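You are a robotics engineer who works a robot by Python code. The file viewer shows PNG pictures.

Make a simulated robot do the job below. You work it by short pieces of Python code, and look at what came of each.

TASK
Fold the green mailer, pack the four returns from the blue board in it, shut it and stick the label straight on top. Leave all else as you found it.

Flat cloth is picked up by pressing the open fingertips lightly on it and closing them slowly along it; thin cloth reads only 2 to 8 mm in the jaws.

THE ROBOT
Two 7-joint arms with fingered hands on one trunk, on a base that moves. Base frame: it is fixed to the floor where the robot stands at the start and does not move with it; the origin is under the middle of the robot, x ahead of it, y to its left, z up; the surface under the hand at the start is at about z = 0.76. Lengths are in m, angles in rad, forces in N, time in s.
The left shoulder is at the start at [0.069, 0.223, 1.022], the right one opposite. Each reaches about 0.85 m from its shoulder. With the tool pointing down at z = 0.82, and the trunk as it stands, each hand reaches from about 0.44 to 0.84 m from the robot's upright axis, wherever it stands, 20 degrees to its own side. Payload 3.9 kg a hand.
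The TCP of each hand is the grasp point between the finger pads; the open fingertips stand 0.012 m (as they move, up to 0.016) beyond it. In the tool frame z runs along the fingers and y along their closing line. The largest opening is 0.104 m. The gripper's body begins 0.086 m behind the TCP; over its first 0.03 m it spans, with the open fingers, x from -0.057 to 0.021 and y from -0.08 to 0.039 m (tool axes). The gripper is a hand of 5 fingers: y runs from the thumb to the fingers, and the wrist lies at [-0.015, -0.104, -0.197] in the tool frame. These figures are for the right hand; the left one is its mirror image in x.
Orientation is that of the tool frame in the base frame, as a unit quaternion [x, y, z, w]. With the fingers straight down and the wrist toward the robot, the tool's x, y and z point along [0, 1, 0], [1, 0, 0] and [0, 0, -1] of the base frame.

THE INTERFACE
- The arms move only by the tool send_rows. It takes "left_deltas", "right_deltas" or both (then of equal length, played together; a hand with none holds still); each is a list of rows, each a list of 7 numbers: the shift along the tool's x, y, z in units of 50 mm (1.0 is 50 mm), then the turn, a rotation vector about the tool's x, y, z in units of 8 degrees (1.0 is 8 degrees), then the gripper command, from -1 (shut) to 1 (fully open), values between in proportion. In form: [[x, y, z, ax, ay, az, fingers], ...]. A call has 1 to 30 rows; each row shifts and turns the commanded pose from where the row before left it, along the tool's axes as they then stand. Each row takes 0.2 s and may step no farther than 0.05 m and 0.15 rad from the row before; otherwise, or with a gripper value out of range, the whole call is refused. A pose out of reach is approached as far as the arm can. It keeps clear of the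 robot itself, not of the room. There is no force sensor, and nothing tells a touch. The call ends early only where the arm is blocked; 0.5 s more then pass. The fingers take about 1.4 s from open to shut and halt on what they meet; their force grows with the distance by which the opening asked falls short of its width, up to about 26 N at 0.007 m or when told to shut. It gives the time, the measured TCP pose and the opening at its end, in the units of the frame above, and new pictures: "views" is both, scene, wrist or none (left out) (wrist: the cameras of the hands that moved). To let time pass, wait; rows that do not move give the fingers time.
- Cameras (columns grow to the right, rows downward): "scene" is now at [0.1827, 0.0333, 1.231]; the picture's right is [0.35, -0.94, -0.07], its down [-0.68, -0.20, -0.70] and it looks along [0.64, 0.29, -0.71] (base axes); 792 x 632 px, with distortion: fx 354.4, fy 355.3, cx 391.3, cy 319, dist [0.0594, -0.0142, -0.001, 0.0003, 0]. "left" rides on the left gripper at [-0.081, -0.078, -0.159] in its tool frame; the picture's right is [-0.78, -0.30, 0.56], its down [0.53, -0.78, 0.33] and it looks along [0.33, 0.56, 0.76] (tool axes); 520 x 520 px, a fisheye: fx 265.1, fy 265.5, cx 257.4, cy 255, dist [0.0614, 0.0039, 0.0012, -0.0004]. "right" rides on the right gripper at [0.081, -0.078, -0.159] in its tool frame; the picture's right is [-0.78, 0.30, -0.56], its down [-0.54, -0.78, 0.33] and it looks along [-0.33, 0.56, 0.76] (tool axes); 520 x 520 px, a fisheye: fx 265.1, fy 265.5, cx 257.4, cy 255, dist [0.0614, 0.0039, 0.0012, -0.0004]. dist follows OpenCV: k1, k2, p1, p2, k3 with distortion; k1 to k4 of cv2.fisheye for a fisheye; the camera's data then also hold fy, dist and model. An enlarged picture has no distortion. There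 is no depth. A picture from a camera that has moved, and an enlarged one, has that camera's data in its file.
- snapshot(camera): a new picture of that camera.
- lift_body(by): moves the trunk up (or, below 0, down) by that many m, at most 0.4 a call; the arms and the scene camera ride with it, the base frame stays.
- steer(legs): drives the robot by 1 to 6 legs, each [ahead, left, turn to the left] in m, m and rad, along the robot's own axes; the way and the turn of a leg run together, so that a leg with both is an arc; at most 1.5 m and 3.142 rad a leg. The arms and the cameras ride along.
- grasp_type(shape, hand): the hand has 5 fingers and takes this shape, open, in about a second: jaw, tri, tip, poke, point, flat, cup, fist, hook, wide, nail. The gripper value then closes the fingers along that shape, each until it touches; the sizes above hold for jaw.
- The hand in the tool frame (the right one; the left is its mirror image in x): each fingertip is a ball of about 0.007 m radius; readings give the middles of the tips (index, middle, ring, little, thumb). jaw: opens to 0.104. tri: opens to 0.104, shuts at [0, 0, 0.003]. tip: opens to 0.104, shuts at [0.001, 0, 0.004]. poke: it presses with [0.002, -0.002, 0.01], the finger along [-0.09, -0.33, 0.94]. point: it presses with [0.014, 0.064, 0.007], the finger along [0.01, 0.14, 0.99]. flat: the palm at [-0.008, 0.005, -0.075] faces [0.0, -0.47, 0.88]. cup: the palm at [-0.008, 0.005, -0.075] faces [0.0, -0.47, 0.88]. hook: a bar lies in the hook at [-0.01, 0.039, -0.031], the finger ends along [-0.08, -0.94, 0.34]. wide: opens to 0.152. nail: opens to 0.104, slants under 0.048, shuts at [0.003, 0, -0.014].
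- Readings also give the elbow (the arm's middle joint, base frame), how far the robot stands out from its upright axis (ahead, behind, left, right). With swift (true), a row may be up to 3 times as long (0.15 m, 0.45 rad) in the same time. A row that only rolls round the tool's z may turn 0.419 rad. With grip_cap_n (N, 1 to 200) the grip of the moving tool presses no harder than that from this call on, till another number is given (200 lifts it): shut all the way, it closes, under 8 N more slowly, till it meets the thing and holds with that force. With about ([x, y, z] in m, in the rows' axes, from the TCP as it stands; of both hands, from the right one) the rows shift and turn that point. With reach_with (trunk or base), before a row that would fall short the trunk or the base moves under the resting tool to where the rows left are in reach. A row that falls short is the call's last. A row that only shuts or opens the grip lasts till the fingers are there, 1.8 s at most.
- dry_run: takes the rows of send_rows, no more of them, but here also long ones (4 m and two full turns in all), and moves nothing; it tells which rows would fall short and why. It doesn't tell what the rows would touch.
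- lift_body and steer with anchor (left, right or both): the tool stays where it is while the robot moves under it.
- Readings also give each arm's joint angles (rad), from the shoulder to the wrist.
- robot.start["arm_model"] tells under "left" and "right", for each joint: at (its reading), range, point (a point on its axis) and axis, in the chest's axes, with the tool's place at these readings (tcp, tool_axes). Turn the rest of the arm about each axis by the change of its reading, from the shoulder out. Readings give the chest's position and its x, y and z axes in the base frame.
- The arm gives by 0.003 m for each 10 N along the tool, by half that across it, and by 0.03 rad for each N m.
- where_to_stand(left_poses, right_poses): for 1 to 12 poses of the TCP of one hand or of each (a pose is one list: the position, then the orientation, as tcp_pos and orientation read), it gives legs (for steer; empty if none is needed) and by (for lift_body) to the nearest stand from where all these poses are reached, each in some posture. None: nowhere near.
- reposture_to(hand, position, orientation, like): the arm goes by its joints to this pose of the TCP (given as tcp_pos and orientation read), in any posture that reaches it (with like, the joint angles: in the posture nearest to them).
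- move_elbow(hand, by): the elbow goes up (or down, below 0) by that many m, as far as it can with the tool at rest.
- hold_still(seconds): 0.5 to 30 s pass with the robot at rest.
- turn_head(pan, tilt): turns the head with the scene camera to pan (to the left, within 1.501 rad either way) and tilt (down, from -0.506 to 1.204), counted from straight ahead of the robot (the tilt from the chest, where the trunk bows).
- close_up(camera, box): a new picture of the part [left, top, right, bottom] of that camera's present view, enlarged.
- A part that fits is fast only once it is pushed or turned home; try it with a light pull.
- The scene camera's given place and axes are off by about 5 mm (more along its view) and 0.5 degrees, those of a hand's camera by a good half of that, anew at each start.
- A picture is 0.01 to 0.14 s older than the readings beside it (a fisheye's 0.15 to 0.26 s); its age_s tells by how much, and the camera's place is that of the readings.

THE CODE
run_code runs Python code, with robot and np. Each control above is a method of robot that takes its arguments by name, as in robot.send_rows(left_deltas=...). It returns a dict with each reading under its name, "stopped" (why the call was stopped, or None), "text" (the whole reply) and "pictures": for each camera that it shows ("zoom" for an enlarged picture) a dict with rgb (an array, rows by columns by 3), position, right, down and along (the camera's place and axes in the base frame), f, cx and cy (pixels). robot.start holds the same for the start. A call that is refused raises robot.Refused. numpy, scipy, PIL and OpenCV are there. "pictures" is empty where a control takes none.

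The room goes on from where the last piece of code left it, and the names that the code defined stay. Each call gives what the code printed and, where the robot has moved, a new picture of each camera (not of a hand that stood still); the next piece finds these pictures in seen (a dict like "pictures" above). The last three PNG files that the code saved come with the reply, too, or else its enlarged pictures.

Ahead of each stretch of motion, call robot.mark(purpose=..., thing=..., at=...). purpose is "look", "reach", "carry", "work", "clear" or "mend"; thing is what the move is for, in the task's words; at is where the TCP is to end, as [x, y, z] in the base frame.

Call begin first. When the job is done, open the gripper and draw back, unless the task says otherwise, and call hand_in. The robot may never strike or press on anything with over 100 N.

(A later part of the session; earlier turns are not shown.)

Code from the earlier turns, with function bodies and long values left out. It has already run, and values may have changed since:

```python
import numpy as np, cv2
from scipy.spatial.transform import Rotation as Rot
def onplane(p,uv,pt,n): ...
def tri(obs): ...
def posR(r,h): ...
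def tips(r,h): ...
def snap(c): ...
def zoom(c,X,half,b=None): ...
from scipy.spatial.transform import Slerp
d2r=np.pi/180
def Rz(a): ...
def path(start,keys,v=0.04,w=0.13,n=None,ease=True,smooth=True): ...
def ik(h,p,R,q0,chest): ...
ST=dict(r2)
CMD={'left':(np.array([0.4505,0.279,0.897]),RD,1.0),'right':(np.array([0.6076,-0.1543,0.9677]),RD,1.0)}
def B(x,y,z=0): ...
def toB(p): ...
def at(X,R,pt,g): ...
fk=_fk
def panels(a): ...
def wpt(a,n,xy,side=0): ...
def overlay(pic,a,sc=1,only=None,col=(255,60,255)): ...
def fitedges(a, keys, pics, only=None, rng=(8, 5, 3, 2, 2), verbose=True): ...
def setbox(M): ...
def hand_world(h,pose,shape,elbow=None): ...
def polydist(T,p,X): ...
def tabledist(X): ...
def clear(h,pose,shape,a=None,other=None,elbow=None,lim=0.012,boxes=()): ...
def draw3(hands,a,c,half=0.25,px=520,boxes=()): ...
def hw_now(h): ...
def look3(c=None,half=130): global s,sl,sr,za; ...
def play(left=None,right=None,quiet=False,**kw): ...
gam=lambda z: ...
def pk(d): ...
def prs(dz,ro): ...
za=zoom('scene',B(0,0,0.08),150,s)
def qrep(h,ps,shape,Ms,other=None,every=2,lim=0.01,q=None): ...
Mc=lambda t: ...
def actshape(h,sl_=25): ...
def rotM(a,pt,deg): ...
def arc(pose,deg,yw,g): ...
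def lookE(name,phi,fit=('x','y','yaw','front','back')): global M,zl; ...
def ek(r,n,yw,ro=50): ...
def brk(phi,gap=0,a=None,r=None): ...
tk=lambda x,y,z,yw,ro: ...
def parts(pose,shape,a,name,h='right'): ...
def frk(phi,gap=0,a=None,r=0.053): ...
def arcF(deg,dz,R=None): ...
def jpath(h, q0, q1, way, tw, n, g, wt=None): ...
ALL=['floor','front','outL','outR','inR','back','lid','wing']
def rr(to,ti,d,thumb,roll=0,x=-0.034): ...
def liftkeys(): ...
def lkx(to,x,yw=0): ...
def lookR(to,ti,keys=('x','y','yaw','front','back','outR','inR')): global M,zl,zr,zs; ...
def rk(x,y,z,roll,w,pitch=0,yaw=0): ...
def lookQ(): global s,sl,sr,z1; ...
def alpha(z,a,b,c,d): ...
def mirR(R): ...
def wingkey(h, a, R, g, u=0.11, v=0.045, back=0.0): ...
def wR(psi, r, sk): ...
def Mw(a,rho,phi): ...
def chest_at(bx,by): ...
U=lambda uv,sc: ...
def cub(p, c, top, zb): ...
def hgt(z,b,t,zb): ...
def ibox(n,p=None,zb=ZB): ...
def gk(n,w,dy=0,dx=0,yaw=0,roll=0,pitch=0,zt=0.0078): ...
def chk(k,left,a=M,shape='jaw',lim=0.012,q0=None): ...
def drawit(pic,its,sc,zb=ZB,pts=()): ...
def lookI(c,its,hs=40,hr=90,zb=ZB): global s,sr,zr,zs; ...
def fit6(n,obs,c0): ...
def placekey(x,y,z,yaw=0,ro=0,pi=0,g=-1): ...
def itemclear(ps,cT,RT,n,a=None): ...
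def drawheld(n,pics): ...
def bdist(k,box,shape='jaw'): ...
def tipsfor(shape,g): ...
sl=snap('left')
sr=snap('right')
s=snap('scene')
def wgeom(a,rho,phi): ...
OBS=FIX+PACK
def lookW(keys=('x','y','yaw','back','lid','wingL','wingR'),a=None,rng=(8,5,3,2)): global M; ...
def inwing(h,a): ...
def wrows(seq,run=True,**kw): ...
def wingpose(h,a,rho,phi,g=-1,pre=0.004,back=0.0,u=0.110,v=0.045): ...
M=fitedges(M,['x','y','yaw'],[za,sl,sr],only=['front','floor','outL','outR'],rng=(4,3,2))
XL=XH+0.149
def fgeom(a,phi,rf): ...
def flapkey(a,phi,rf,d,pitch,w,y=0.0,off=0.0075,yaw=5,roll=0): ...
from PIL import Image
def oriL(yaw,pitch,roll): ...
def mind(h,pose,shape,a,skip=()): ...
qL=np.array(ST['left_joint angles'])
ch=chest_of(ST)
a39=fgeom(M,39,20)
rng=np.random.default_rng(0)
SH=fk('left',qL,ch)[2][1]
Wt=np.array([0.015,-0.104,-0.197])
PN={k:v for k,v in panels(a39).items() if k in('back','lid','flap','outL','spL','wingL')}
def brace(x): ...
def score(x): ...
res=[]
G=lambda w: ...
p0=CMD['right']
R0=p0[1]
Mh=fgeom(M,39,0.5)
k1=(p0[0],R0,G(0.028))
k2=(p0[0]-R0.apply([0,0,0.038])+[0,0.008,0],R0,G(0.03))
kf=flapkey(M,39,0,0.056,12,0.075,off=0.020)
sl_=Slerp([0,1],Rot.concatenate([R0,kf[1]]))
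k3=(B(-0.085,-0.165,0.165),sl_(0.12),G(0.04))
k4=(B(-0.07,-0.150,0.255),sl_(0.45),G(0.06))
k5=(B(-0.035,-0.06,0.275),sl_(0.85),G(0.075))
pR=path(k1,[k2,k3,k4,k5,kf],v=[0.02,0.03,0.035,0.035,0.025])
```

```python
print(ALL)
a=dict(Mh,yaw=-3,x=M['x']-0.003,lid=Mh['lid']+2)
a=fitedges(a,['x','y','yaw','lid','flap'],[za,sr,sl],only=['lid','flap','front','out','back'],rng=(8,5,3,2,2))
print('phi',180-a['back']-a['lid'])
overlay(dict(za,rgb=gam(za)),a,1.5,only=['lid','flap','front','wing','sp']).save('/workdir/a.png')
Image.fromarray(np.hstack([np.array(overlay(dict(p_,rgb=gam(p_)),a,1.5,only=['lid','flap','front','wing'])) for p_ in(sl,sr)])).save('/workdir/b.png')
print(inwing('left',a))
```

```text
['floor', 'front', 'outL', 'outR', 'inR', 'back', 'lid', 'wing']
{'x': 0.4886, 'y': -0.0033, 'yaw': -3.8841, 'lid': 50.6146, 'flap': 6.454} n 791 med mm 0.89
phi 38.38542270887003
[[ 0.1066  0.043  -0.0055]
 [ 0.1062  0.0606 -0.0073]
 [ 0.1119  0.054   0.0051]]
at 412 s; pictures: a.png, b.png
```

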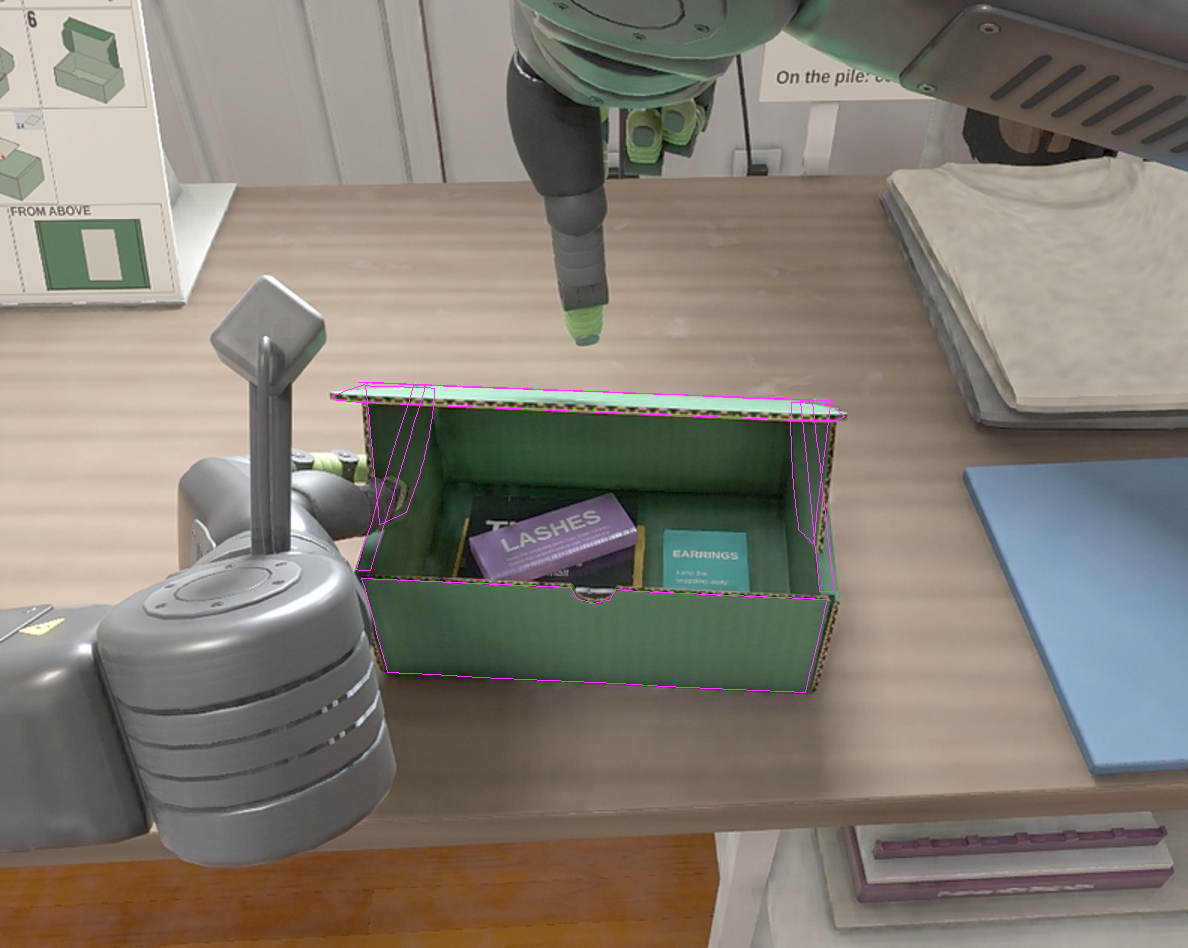

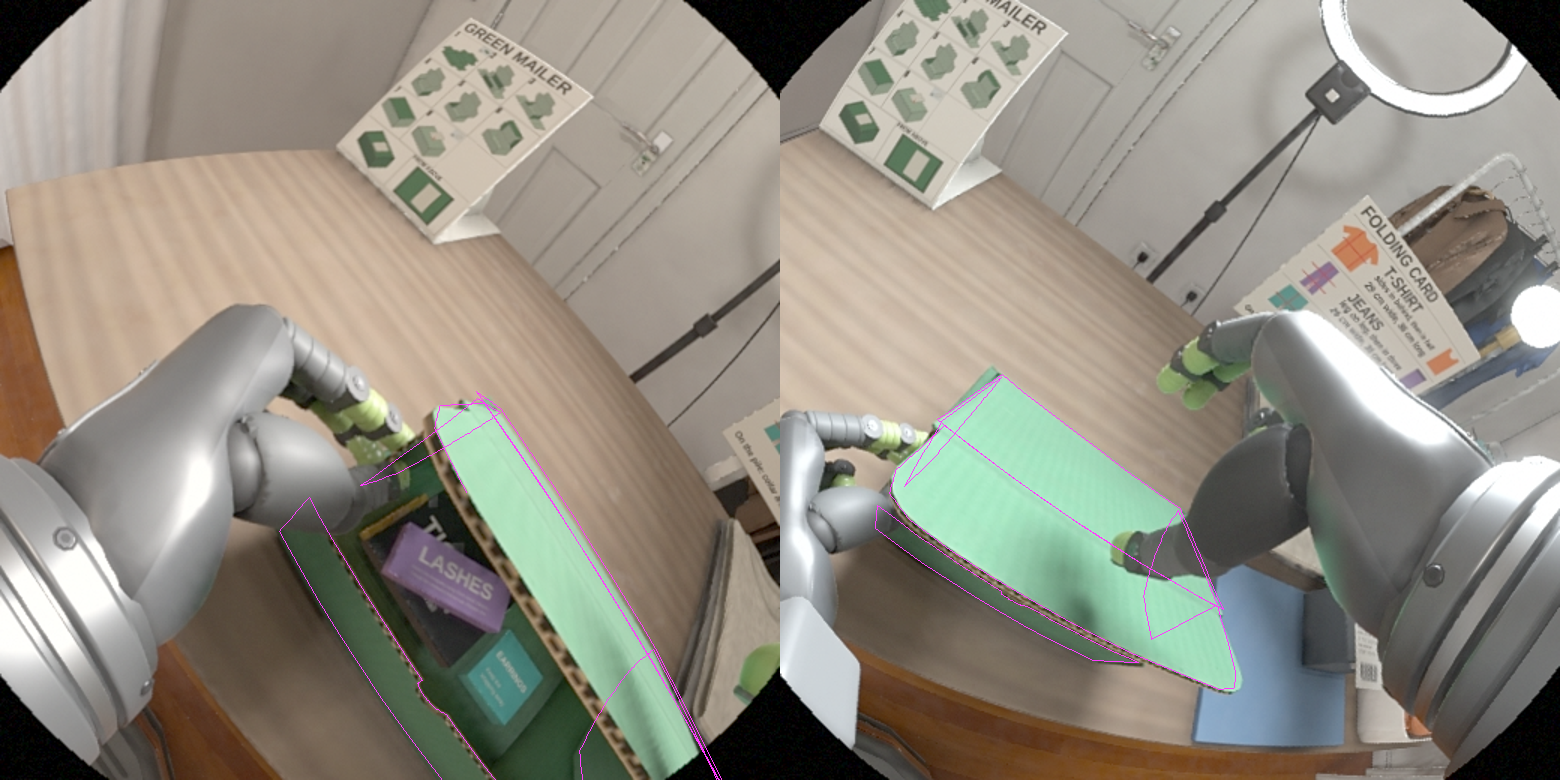

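```python
M=a;setbox(M)
FK=[(38.4,6.5,0.057,12),(38.4,20,0.056,16),(38,40,0.0545,23),(37.5,62,0.052,33),(35,90,0.050,46),(29,113,0.047,58),(22,108,0.047,58)]
yth=0.0
fk_=[flapkey(M,*k,0.075,y=yth) for k in FK]
xb=[26,-14,22,0.09,0.068,0.064]
kb,dd=brace(xb)
q,e,er=ik('left',kb[0],kb[1],np.array([1.3,0.3,-0.6,0.9,1.0,-1.4,0]),ch);print(q.round(2),e,dd)
for k,kk in zip(FK,fk_):
    print(k,clear('left',kb,'tri',fgeom(M,k[0],k[1]),other=hand_world('right',kk,'tri'),elbow=fk('left',q,ch)[2][3],lim=0.012,boxes=OBS))
p0=CMD['left'];R0=p0[1]
l1=(p0[0],R0,G(0.028))
l2=(p0[0]-R0.apply([0,0,0.038])+[0,-0.006,0],R0,G(0.03))
print('turn',(R0.inv()*kb[1]).magnitude()/d2r,toB(l2[0]),toB(kb[0]))
sl_=Slerp([0,1],Rot.concatenate([R0,kb[1]]))
kb0=(kb[0]+Rz(M['yaw']).apply([0.012,0.004,0.004]),kb[1],kb[2])
l3=(B(-0.075,0.185,0.145),sl_(0.15),G(0.04))
l4=(B(-0.01,0.215,0.135),sl_(0.55),G(0.07))
l5=(B(0.05,0.165,0.095),sl_(0.92),kb[2])
pL=path(l1,[l2,l3,l4,l5,kb0],v=[0.02,0.03,0.035,0.03,0.02])
print(len(pL))
qs=qrep('left',pL,'tri',fgeom(M,38.4,20),other=hand_world('right',fk_[1],'tri'),every=1,lim=0.015)
draw3([hand_world('left',kb,'tri'),hand_world('right',fk_[5],'tri')],fgeom(M,29,113),B(-0.05,0.05,0.12),0.25).save('/workdir/a.png')
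```

```text
[ 1.43  0.23 -0.58  0.91  1.12 -1.61 -0.03] 5.91917821167788e-07 0.0067678525182179455
(38.4, 6.5, 0.057, 12) back:i3 2 | lid:i3 8,i2 9 | wingL:t3 11 | outL:t3 2 | spL:t3 3 | inL:t3 8
(38.4, 20, 0.056, 16) back:i3 2 | lid:i3 8,i2 9 | wingL:t3 11 | outL:t3 2 | spL:t3 3 | inL:t3 8
(38, 40, 0.0545, 23) back:i3 2 | lid:i3 8,i2 9 | wingL:t3 11 | outL:t3 2 | spL:t3 3 | inL:t3 8
(37.5, 62, 0.052, 33) back:i3 2 | lid:i3 8,i2 9 | wingL:t3 11 | outL:t3 2 | spL:t3 3 | inL:t3 8
(35, 90, 0.05, 46) back:i3 2 | lid:i3 8,i2 9 | wingL:t3 12 | outL:t3 2 | spL:t3 3 | inL:t3 8
(29, 113, 0.047, 58) back:i3 2 | lid:i3 8,i2 9 | wingL:t3 12 | outL:t3 2 | spL:t3 3 | inL:t3 8
(22, 108, 0.047, 58) back:i3 2 | lid:i3 8,i2 9 | wingL:t3 12 | outL:t3 2 | spL:t3 3 | inL:t3 8
turn 112.16289357432497 [-0.074   0.1174  0.1292] [0.0469 0.1019 0.0757]
20
0 [0.44  0.111 0.875] [ 1.48  0.63 -1.4   2.24  0.31 -1.88  2.9 ] e0 wingL:t3 11,i3 13,m3 13 | OTHER:cam-cam 10
1 [0.424 0.116 0.886] [ 1.49  0.65 -1.38  2.31  0.34 -1.93  2.91] e0 OTHER:cam-cam -2
2 [0.423 0.134 0.895] [ 1.51  0.76 -1.36  2.35  0.39 -1.81  2.82] e0 OTHER:cam-cam -3
3 [0.425 0.171 0.903] [ 1.53  0.97 -1.32  2.38  0.48 -1.58  2.65] e0 OTHER:cam-cam 25
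4 [0.427 0.189 0.905] [ 1.54  1.1  -1.3   2.36  0.56 -1.38  2.49] e0 
5 [0.434 0.196 0.904] [ 1.56  1.16 -1.3   2.3   0.66 -1.22  2.32] e0 
6 [0.445 0.202 0.903] [ 1.58  1.19 -1.3   2.22  0.77 -1.08  2.11] e0 
7 [0.458 0.207 0.902] [ 1.6   1.19 -1.31  2.12  0.91 -0.97  1.88] e0 
8 [0.471 0.21  0.899] [ 1.62  1.16 -1.32  2.    1.08 -0.9   1.62] e0 
9 [0.485 0.211 0.897] [ 1.64  1.12 -1.32  1.88  1.25 -0.88  1.35] e0 
10 [0.496 0.212 0.894] [ 1.65  1.07 -1.31  1.76  1.4  -0.9   1.09] e0 
11 [0.508 0.208 0.889] [ 1.65  1.   -1.29  1.63  1.53 -0.94  0.86] e0 
12 [0.52  0.2   0.882] [ 1.65  0.91 -1.28  1.49  1.62 -1.    0.65] e0 
13 [0.532 0.189 0.873] [ 1.66  0.81 -1.28  1.35  1.68 -1.07  0.47] e0 
14 [0.542 0.176 0.865] [ 1.67  0.71 -1.28  1.2   1.73 -1.15  0.3 ] e0 
15 [0.548 0.163 0.857] [ 1.68  0.6  -1.28  1.05  1.76 -1.23  0.14] e0 
16 [0.551 0.149 0.852] [ 1.69  0.53 -1.29  0.96  1.76 -1.27  0.05] e0 back:i3 14 | outL:i3 12
17 [0.553 0.131 0.846] [ 1.7   0.46 -1.3   0.9   1.76 -1.29  0.01] e0 back:i3 13 | lid:i3 14 | outL:i3 14
18 [0.554 0.11  0.842] [ 1.7   0.39 -1.31  0.84  1.76 -1.31 -0.02] e0 back:i3 14
19 [0.555 0.098 0.84 ] [ 1.71  0.36 -1.31  0.81  1.76 -1.32 -0.04] e0 back:i3 14 | outL:t3 7 | spL:t3 8 | inL:t3 13
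at 412 s; pictures: a.png
```

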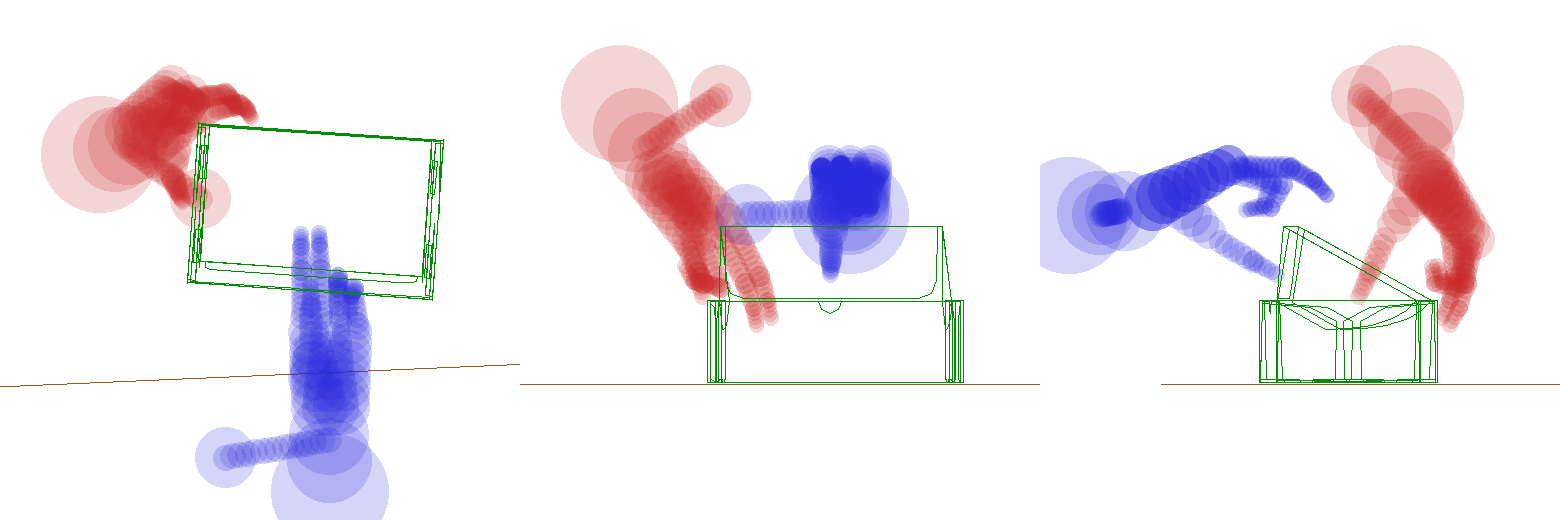

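```python
FK=[(38.4,6.5,0.057,12),(38.4,20,0.056,15),(38,40,0.0545,23),(37.5,62,0.052,33),(35,90,0.050,46),(29,113,0.047,58),(22,108,0.047,58)]
RL=[11,14,12,9,5,2,2]
def fkeys(M): return [flapkey(M,*k,0.075,roll=r_) for k,r_ in zip(FK,RL)]
fk_=fkeys(M)
pR=path(CMD['right'],fk_[:2],v=0.006,w=0.06)
qs=qrep('right',pR,'tri',fgeom(M,38.4,20),other=hw_now('left'),every=1,lim=0.012)
xb=[26,-14,22,0.092,0.070,0.064];kb,dd=brace(xb)
def leftpath():
    p0=CMD['left'];R0=p0[1];Rb=Rz(M['yaw'])
    l1=(p0[0],R0,G(0.028))
    l2=(p0[0]+Rb.apply([-0.032,0.004,0.008]),R0,G(0.03))
    sl_=Slerp([0,1],Rot.concatenate([R0,kb[1]]))
    kb0=(kb[0]+Rb.apply([0.012,0.006,0.004]),kb[1],kb[2])
    l3=(B(-0.072,0.180,0.125),sl_(0.15),G(0.04))
    l4=(B(-0.01,0.205,0.120),sl_(0.55),G(0.07))
    l5=(B(0.052,0.160,0.092),sl_(0.92),kb[2])
    return l1,l2,kb0,path(l1,[l2,l3,l4,l5,kb0],v=[0.02,0.03,0.035,0.03,0.02])
l1,l2,kb0,pL=leftpath()
qs=qrep('left',[l1]+pL,'tri',fgeom(M,38.4,20),other=hand_world('right',fk_[1],'tri'),every=1,lim=0.015)
```

```text
0 [0.465 0.004 0.997] [ 2.01  0.32 -1.38  1.72  1.   -1.57  1.3 ] e0 
1 [0.461 0.003 0.994] [ 2.    0.34 -1.37  1.75  0.99 -1.56  1.34] e0 
2 [0.456 0.002 0.991] [ 1.98  0.36 -1.36  1.79  0.99 -1.55  1.38] e0 
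3 [0.452 0.002 0.987] [ 1.96  0.38 -1.35  1.82  0.98 -1.54  1.42] e0 
4 [0.449 0.001 0.984] [ 1.94  0.4  -1.34  1.85  0.97 -1.53  1.47] e0 
5 [0.445 0.001 0.98 ] [ 1.93  0.42 -1.34  1.89  0.94 -1.52  1.51] e0 flap:t3 9
6 [0.442 0.    0.975] [ 1.91  0.44 -1.35  1.93  0.9  -1.52  1.55] e0 flap:t3 3
7 [0.44  0.    0.973] [ 1.9   0.44 -1.35  1.95  0.88 -1.51  1.57] e0 flap:t3 -0
0 [0.451 0.11  0.869] [ 1.47  0.63 -1.41  2.2   0.3  -1.84  2.9 ] e0 wingL:t3 9,i3 12,m3 13 | outL:m3 11 | spL:m3 11
1 [0.438 0.11  0.872] [ 1.47  0.63 -1.41  2.25  0.3  -1.88  2.91] e0 wingL:t3 11,i3 12,m3 13 | outL:m3 13 | spL:m3 13
2 [0.42  0.114 0.876] [ 1.48  0.65 -1.41  2.31  0.31 -1.93  2.93] e0 OTHER:cam-cam 38
3 [0.421 0.132 0.88 ] [ 1.5   0.77 -1.4   2.35  0.35 -1.79  2.84] e0 
4 [0.426 0.169 0.884] [ 1.51  0.97 -1.37  2.37  0.42 -1.55  2.68] e0 
5 [0.431 0.184 0.885] [ 1.53  1.08 -1.37  2.34  0.5  -1.35  2.53] e0 
6 [0.439 0.189 0.885] [ 1.55  1.13 -1.37  2.29  0.58 -1.2   2.37] e0 
7 [0.449 0.194 0.884] [ 1.58  1.16 -1.37  2.21  0.69 -1.06  2.18] e0 
8 [0.459 0.197 0.883] [ 1.61  1.16 -1.38  2.12  0.83 -0.95  1.96] e0 
9 [0.471 0.2   0.882] [ 1.64  1.15 -1.39  2.02  0.99 -0.87  1.72] e0 
10 [0.482 0.201 0.881] [ 1.66  1.12 -1.4   1.91  1.17 -0.84  1.46] e0 
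11 [0.493 0.202 0.88 ] [ 1.67  1.07 -1.39  1.8   1.34 -0.84  1.2 ] e0 
12 [0.504 0.2   0.877] [ 1.68  1.01 -1.38  1.67  1.48 -0.87  0.95] e0 
13 [0.517 0.194 0.873] [ 1.68  0.93 -1.36  1.54  1.6  -0.93  0.73] e0 
14 [0.53  0.185 0.868] [ 1.68  0.84 -1.34  1.4   1.68 -1.01  0.54] e0 
15 [0.541 0.174 0.862] [ 1.68  0.74 -1.33  1.25  1.74 -1.09  0.36] e0 
16 [0.548 0.163 0.856] [ 1.7   0.63 -1.33  1.1   1.77 -1.17  0.2 ] e0 
17 [0.552 0.15  0.851] [ 1.71  0.54 -1.33  0.98  1.8  -1.24  0.07] e0 outL:i3 14
18 [0.553 0.134 0.847] [ 1.71  0.48 -1.34  0.91  1.8  -1.27  0.02] e0 back:i3 14 | lid:i3 15 | outL:i3 14
19 [0.554 0.114 0.842] [ 1.72  0.41 -1.35  0.85  1.8  -1.29 -0.03] e0 back:i3 14
20 [0.554 0.103 0.84 ] [ 1.72  0.37 -1.35  0.81  1.8  -1.3  -0.05] e0 back:i3 14 | outL:t3 12 | spL:t3 13
at 412 s; pictures: none, as the robot has not moved
```

```python
def lookF(a=None,keys=('x','y','yaw','lid','flap'),rng=(8,5,3,2,2),cams=3,show=True):
    global M
    look3(B(-0.02,0,0.09),150)
    M=fitedges(a or M,list(keys),[za,sr,sl][:cams],only=['lid','flap','front','out','back'],rng=rng);setbox(M)
    print('phi %.1f'%(180-M['back']-M['lid']))
    T=panels(M)['flap'][0];Y=(tips(ST,'right')[4]-T[:3,3])@T[:3,:3];print('thumb on flap d,y,n',(Y-[XL,0,0]).round(4),'tip of flap',toB(wpt(M,'flap',(XL+0.07,0),-1)).round(4))
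    print('left tips',toB(tips(ST,'left'))[[0,1,4]].round(4).tolist())
    if show:
        overlay(dict(za,rgb=gam(za)),M,1.5,only=['lid','flap','front']).save('/workdir/a.png')
        Image.fromarray(np.hstack([np.array(overlay(dict(p_,rgb=gam(p_)),M,1.5,only=['lid','flap','front','wing'])) for p_ in(sl,sr)])).save('/workdir/b.png')
robot.mark(purpose='work',thing='front flap of the mailer lid',at=[float(v) for v in fk_[1][0]])
play(right=path(CMD['right'],fk_[:2],v=0.008,w=0.07))
lookF(fgeom(M,38.4,19))
```

```text
right pos [0.4409 0.0005 0.975 ] err mm [0.7 0.3 2. ] rot err deg [ 0.1 -0.   0. ] w 0.0748 tri q [1.894, 0.442, -1.332, 1.957, 0.876, -1.527, 1.566] elbow [0.2636, -0.3532, 1.0587]
clock 413.8
{'x': 0.4873, 'y': -0.0045, 'yaw': -4.6106, 'lid': 50.3124, 'flap': 18.3681} n 694 med mm 1.07
phi 38.7
thumb on flap d,y,n [ 0.055   0.0008 -0.0083] tip of flap [-0.1063 -0.      0.1988]
left tips [[-0.0345, 0.1132, 0.1116], [-0.0451, 0.1151, 0.0975], [-0.0455, 0.1019, 0.1052]]
at 414 s; pictures: scene, right, a.png, b.png
```

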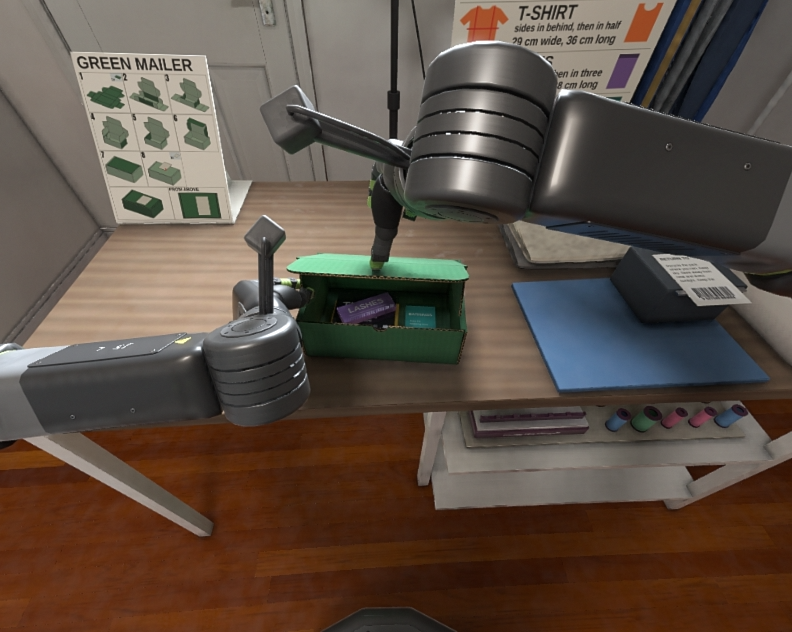

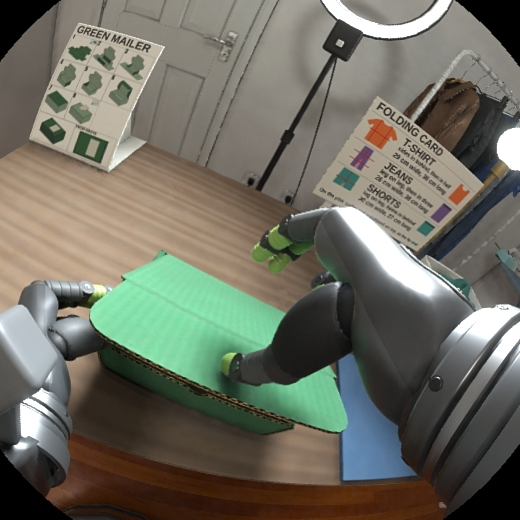

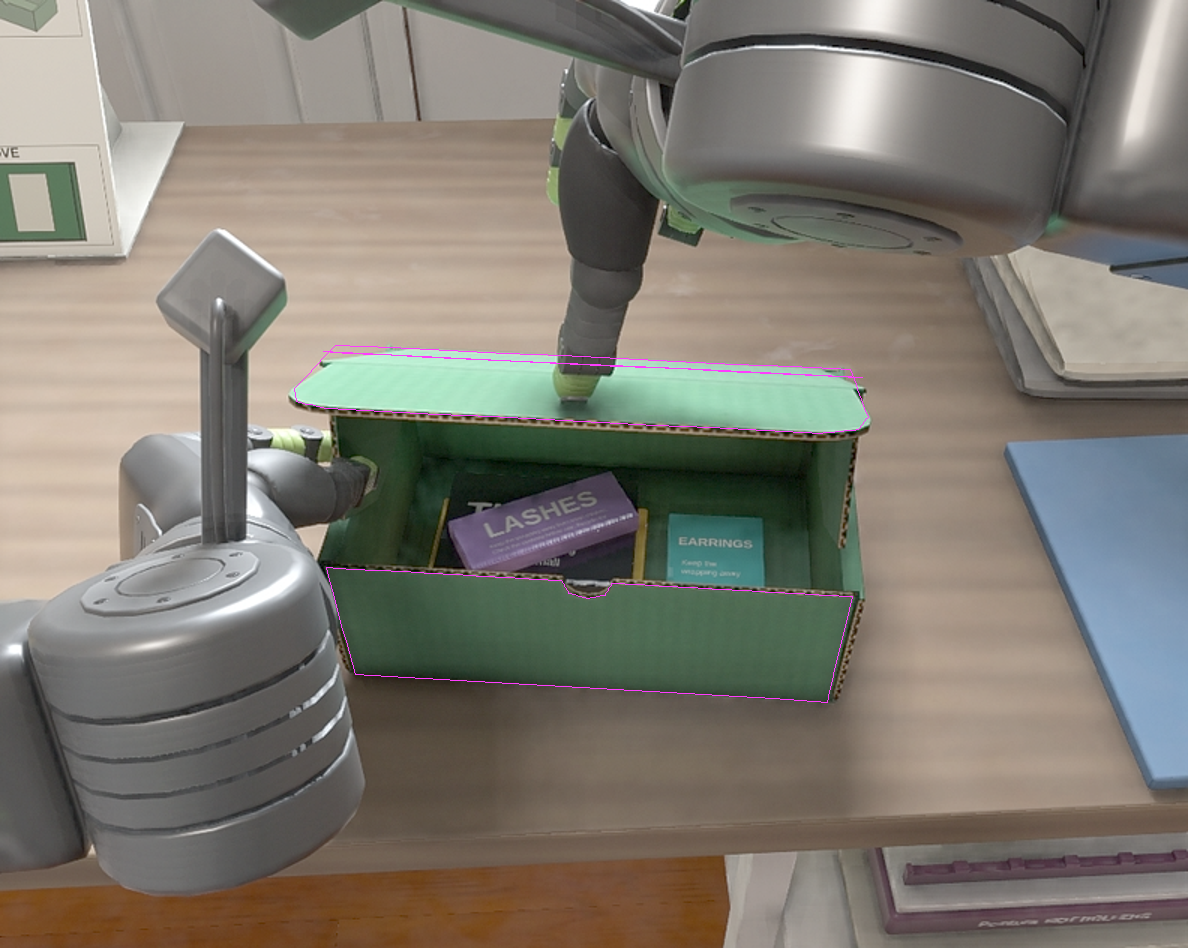

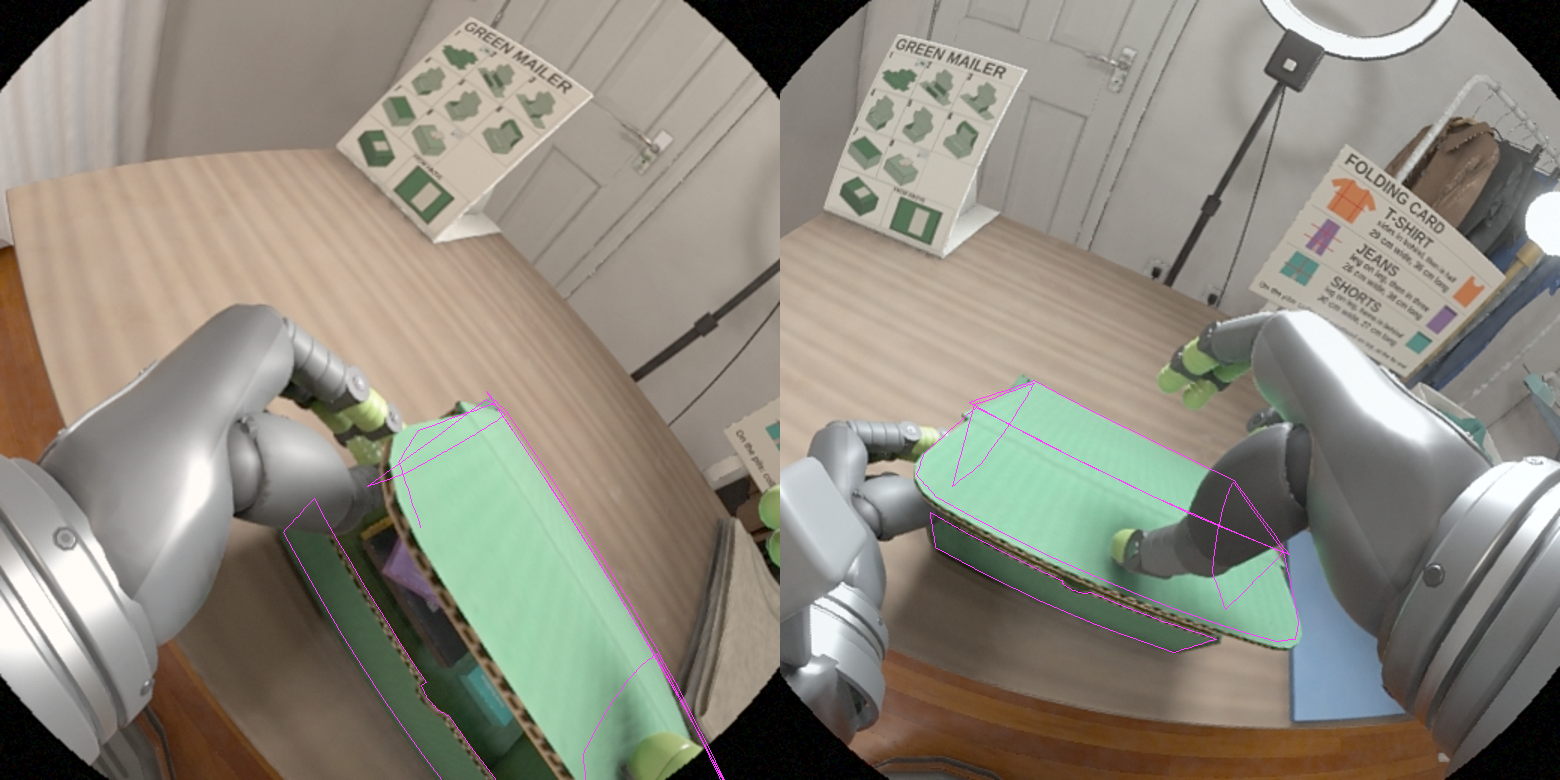

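```python
zr=zoom('right',wpt(M,'lid',(XL-0.02,0.07)),70,sr)
Image.fromarray(gam(zr)).resize((1040,1040),Image.BICUBIC).save('/workdir/a.png')
zs=zoom('scene',wpt(M,'lid',(XL,0.0)),100,s)
Image.fromarray(gam(zs)).resize((1584,1264),Image.BICUBIC).crop((0,400,1584,900)).save('/workdir/b.png')
```

```text
at 414 s; pictures: a.png, b.png
```

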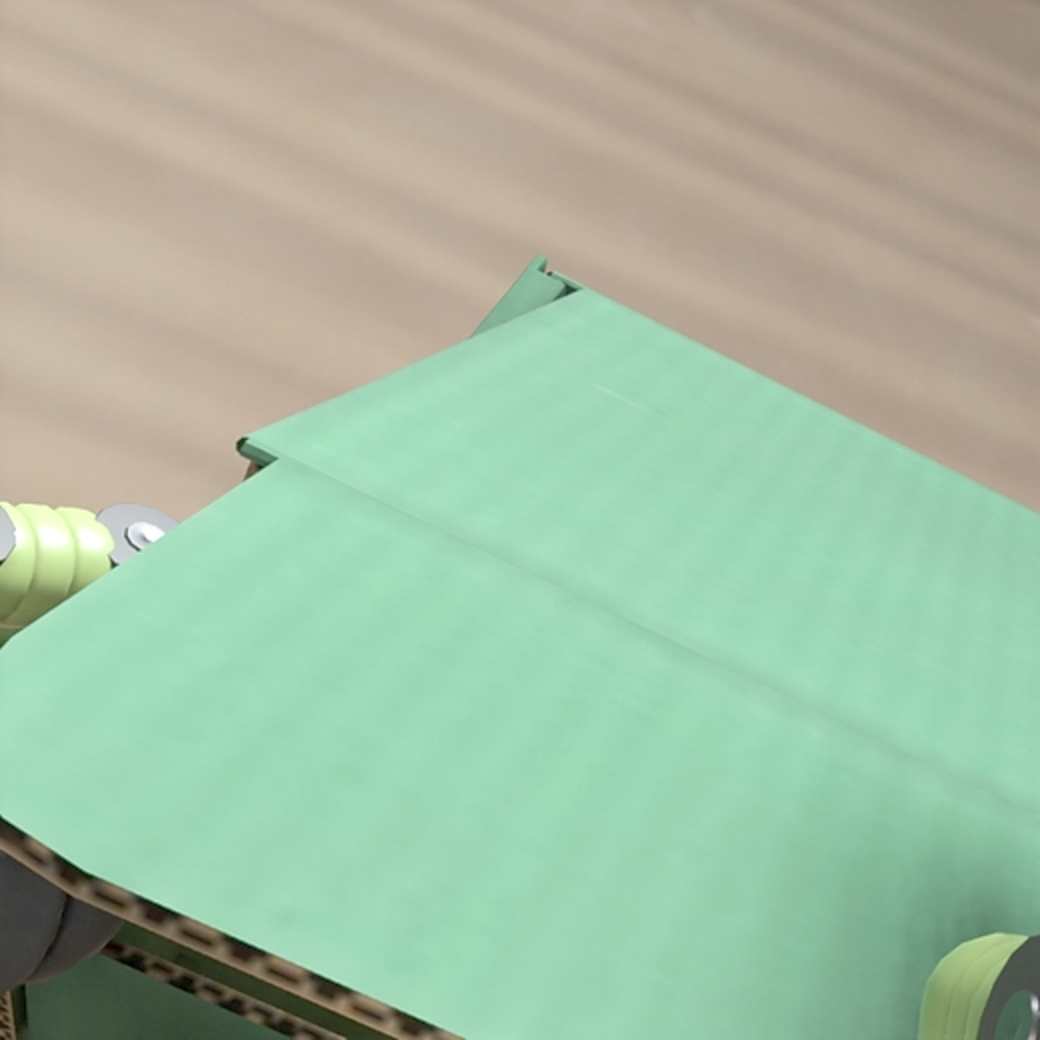

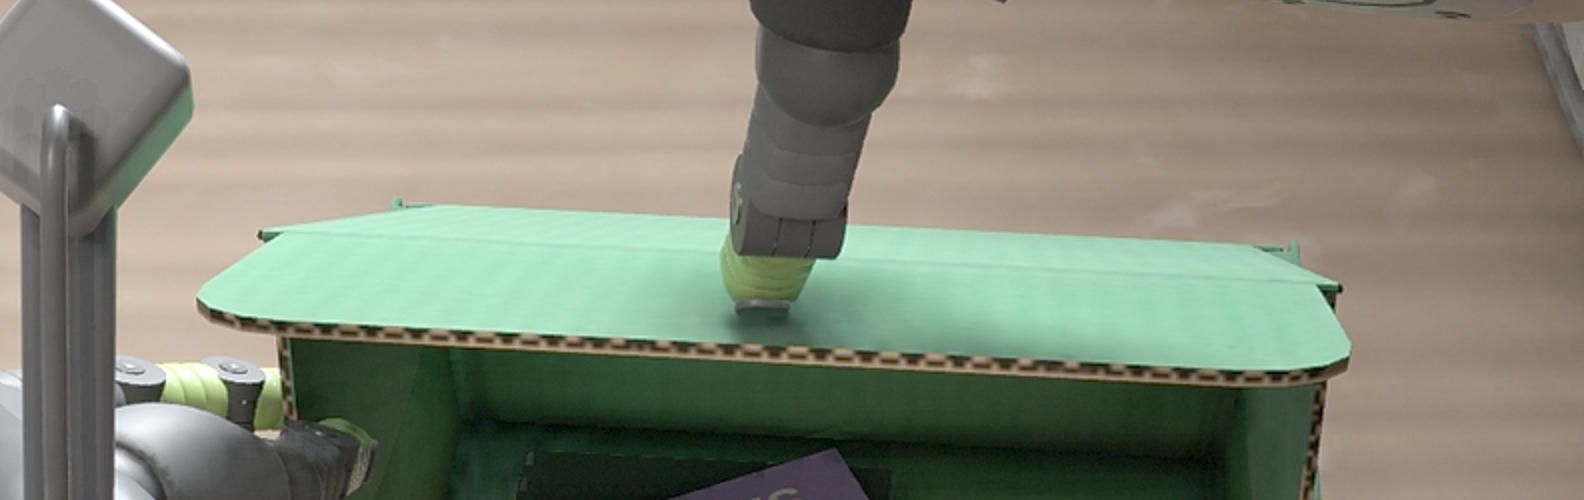

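```python
for nm,o in {'lid corner L':[(zr,U((246,436),2)),(zs,U((263,630),2))],'flap root L':[(zr,U((282,456),2)),(zs,U((282,634),2))],'out top back L':[(zr,U((542,256),2)),(zs,U((397,598),2))],'flap tip L':[(zr,U((2,650),2)),(zs,U((203,688),2))]}.items():
    X,e=tri(o);print(nm,toB(X).round(4),e)
n=Rz(M['yaw']).apply([0,1,0])
for nm,uv,y in(('L',(263,630),0.107),('R',(1336,682),-0.107),('frL',(282,634),0.102),('frR',(1317,684),-0.102)):
    print(nm,toB(onplane(zs,U(uv,2),B(0,y,0),n)).round(4))
print(toB(wpt(M,'lid',(XL,0.107),-1)))
```

```text
lid corner L [-0.0464  0.1069  0.1706] [0.0001, 0.0001]
flap root L [-0.0463  0.1027  0.1697] [0.0004, 0.0004]
out top back L [0.0753 0.1181 0.0843] [0.0006, 0.0006]
flap tip L [-0.0925  0.1016  0.1943] [0.0002, 0.0002]
L [-0.0458  0.107   0.1701]
R [-0.046  -0.107   0.1702]
frL [-0.0491  0.102   0.172 ]
frR [-0.0531 -0.102   0.1753]
[-0.0402  0.107   0.1743]
at 414 s; pictures: none, as the robot has not moved
```

```python
M=fgeom(M,36.2,11);setbox(M)
def onflap(a):
    T=panels(a)['flap'][0];Y=(tips(ST,'right')[4]-T[:3,3])@T[:3,:3];return (Y-[XL,0,0]).round(4)
print(onflap(M),inwing('left',M))
kb,dd=brace(xb);l1,l2,kb0,pL=leftpath()
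for p in [l1]+pL[:4]+pL[-3:]: print(clear('left',p,'tri',M,other=hw_now('right'),lim=0.010))
robot.mark(purpose='clear',thing='left wing of the mailer lid',at=[float(v) for v in l2[0]])
play(left=[l1],grip_cap_n=200,quiet=True)
z1=zoom('scene',B(-0.02,0,0.09),150,snap('scene'));Image.fromarray(gam(z1)).save('/workdir/a.png')
print(ST['left_grip_width'],toB(tips(ST,'left'))[[0,1,4]].round(4))
```

```text
[ 0.0542  0.0008 -0.0099] [[ 0.1071  0.0392 -0.0059]
 [ 0.1074  0.0569 -0.0076]
 [ 0.1123  0.0509  0.0055]]
wingL:t3 8

OTHER:cam-cam 40





0.0286 [[-0.0306  0.1293  0.1115]
 [-0.0401  0.1313  0.0961]
 [-0.0499  0.0913  0.1107]]
at 416 s; pictures: scene, left, a.png
```

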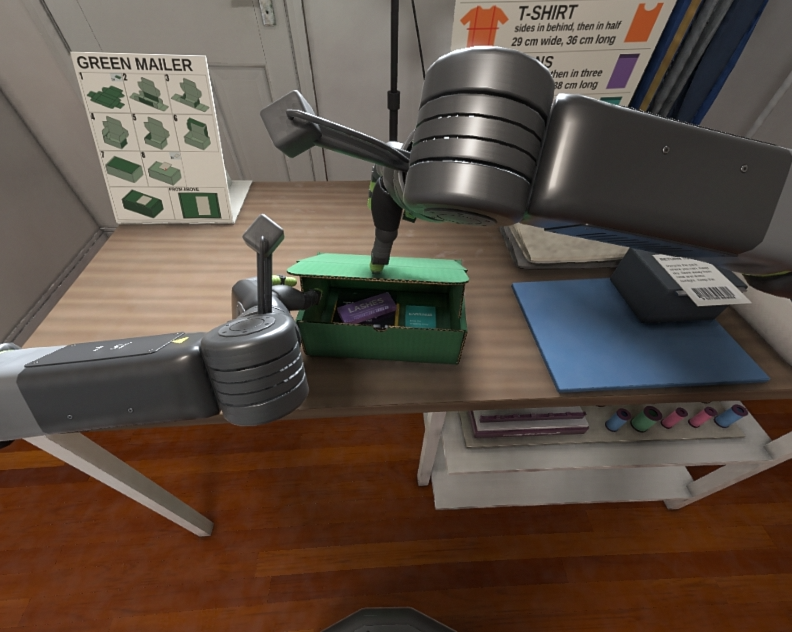

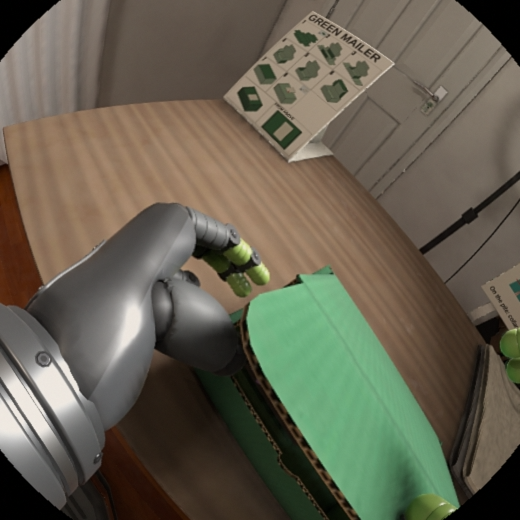

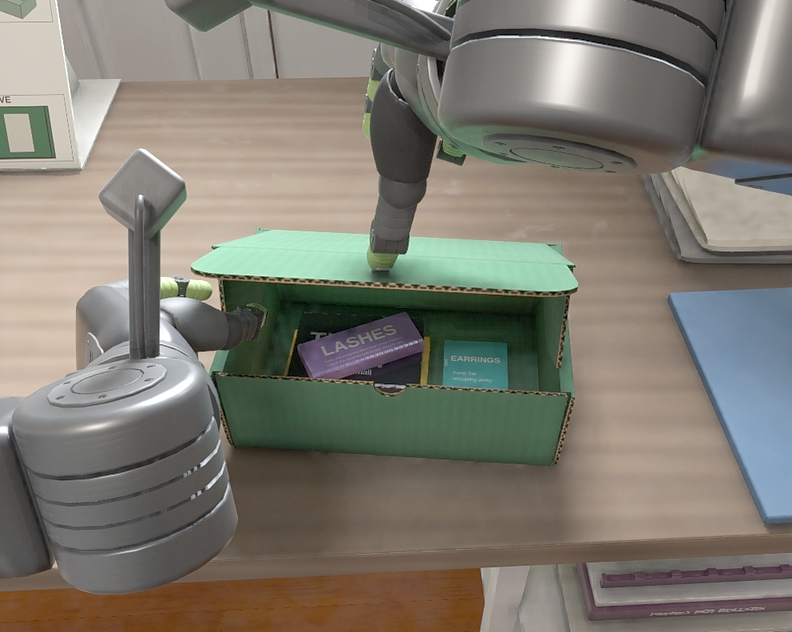

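```python
robot.mark(purpose='reach',thing='back wall of the mailer (to steady it)',at=[float(v) for v in kb[0]])
play(left=pL)
lookF(fgeom(M,35,7),keys=('x','y','yaw'),show=False)
zr=zoom('right',wpt(M,'lid',(XL-0.02,0.07)),70,sr)
overlay(dict(zr,rgb=gam(zr)),M,2,only=['lid','flap']).save('/workdir/a.png')
zs=zoom('scene',wpt(M,'lid',(XL-0.03,0.0)),100,s)
overlay(dict(zs,rgb=gam(zs)),M,2,only=['front']).crop((0,400,1584,1264)).save('/workdir/b.png')
overlay(dict(sl,rgb=gam(sl)),M,2,only=['lid','flap','spL','outL']).save('/workdir/c.png')
```

```text
left pos [0.5537 0.101  0.8409] err mm [-0.3  0.   0.9] rot err deg [-0.1  0.1 -0. ] w 0.092 tri q [1.714, 0.365, -1.332, 0.808, 1.787, -1.314, -0.059] elbow [0.2743, 0.3153, 1.0067]
clock 420.1
{'x': 0.4877, 'y': -0.003, 'yaw': -4.7147} n 688 med mm 1.06
phi 35.0
thumb on flap d,y,n [ 0.0537 -0.0016 -0.0064] tip of flap [-0.108  -0.      0.1996]
left tips [[0.0964, 0.074, 0.0688], [0.1033, 0.0889, 0.063], [0.0113, 0.1366, 0.0894]]
at 420 s; pictures: scene, left, a.png, b.png, c.png
```

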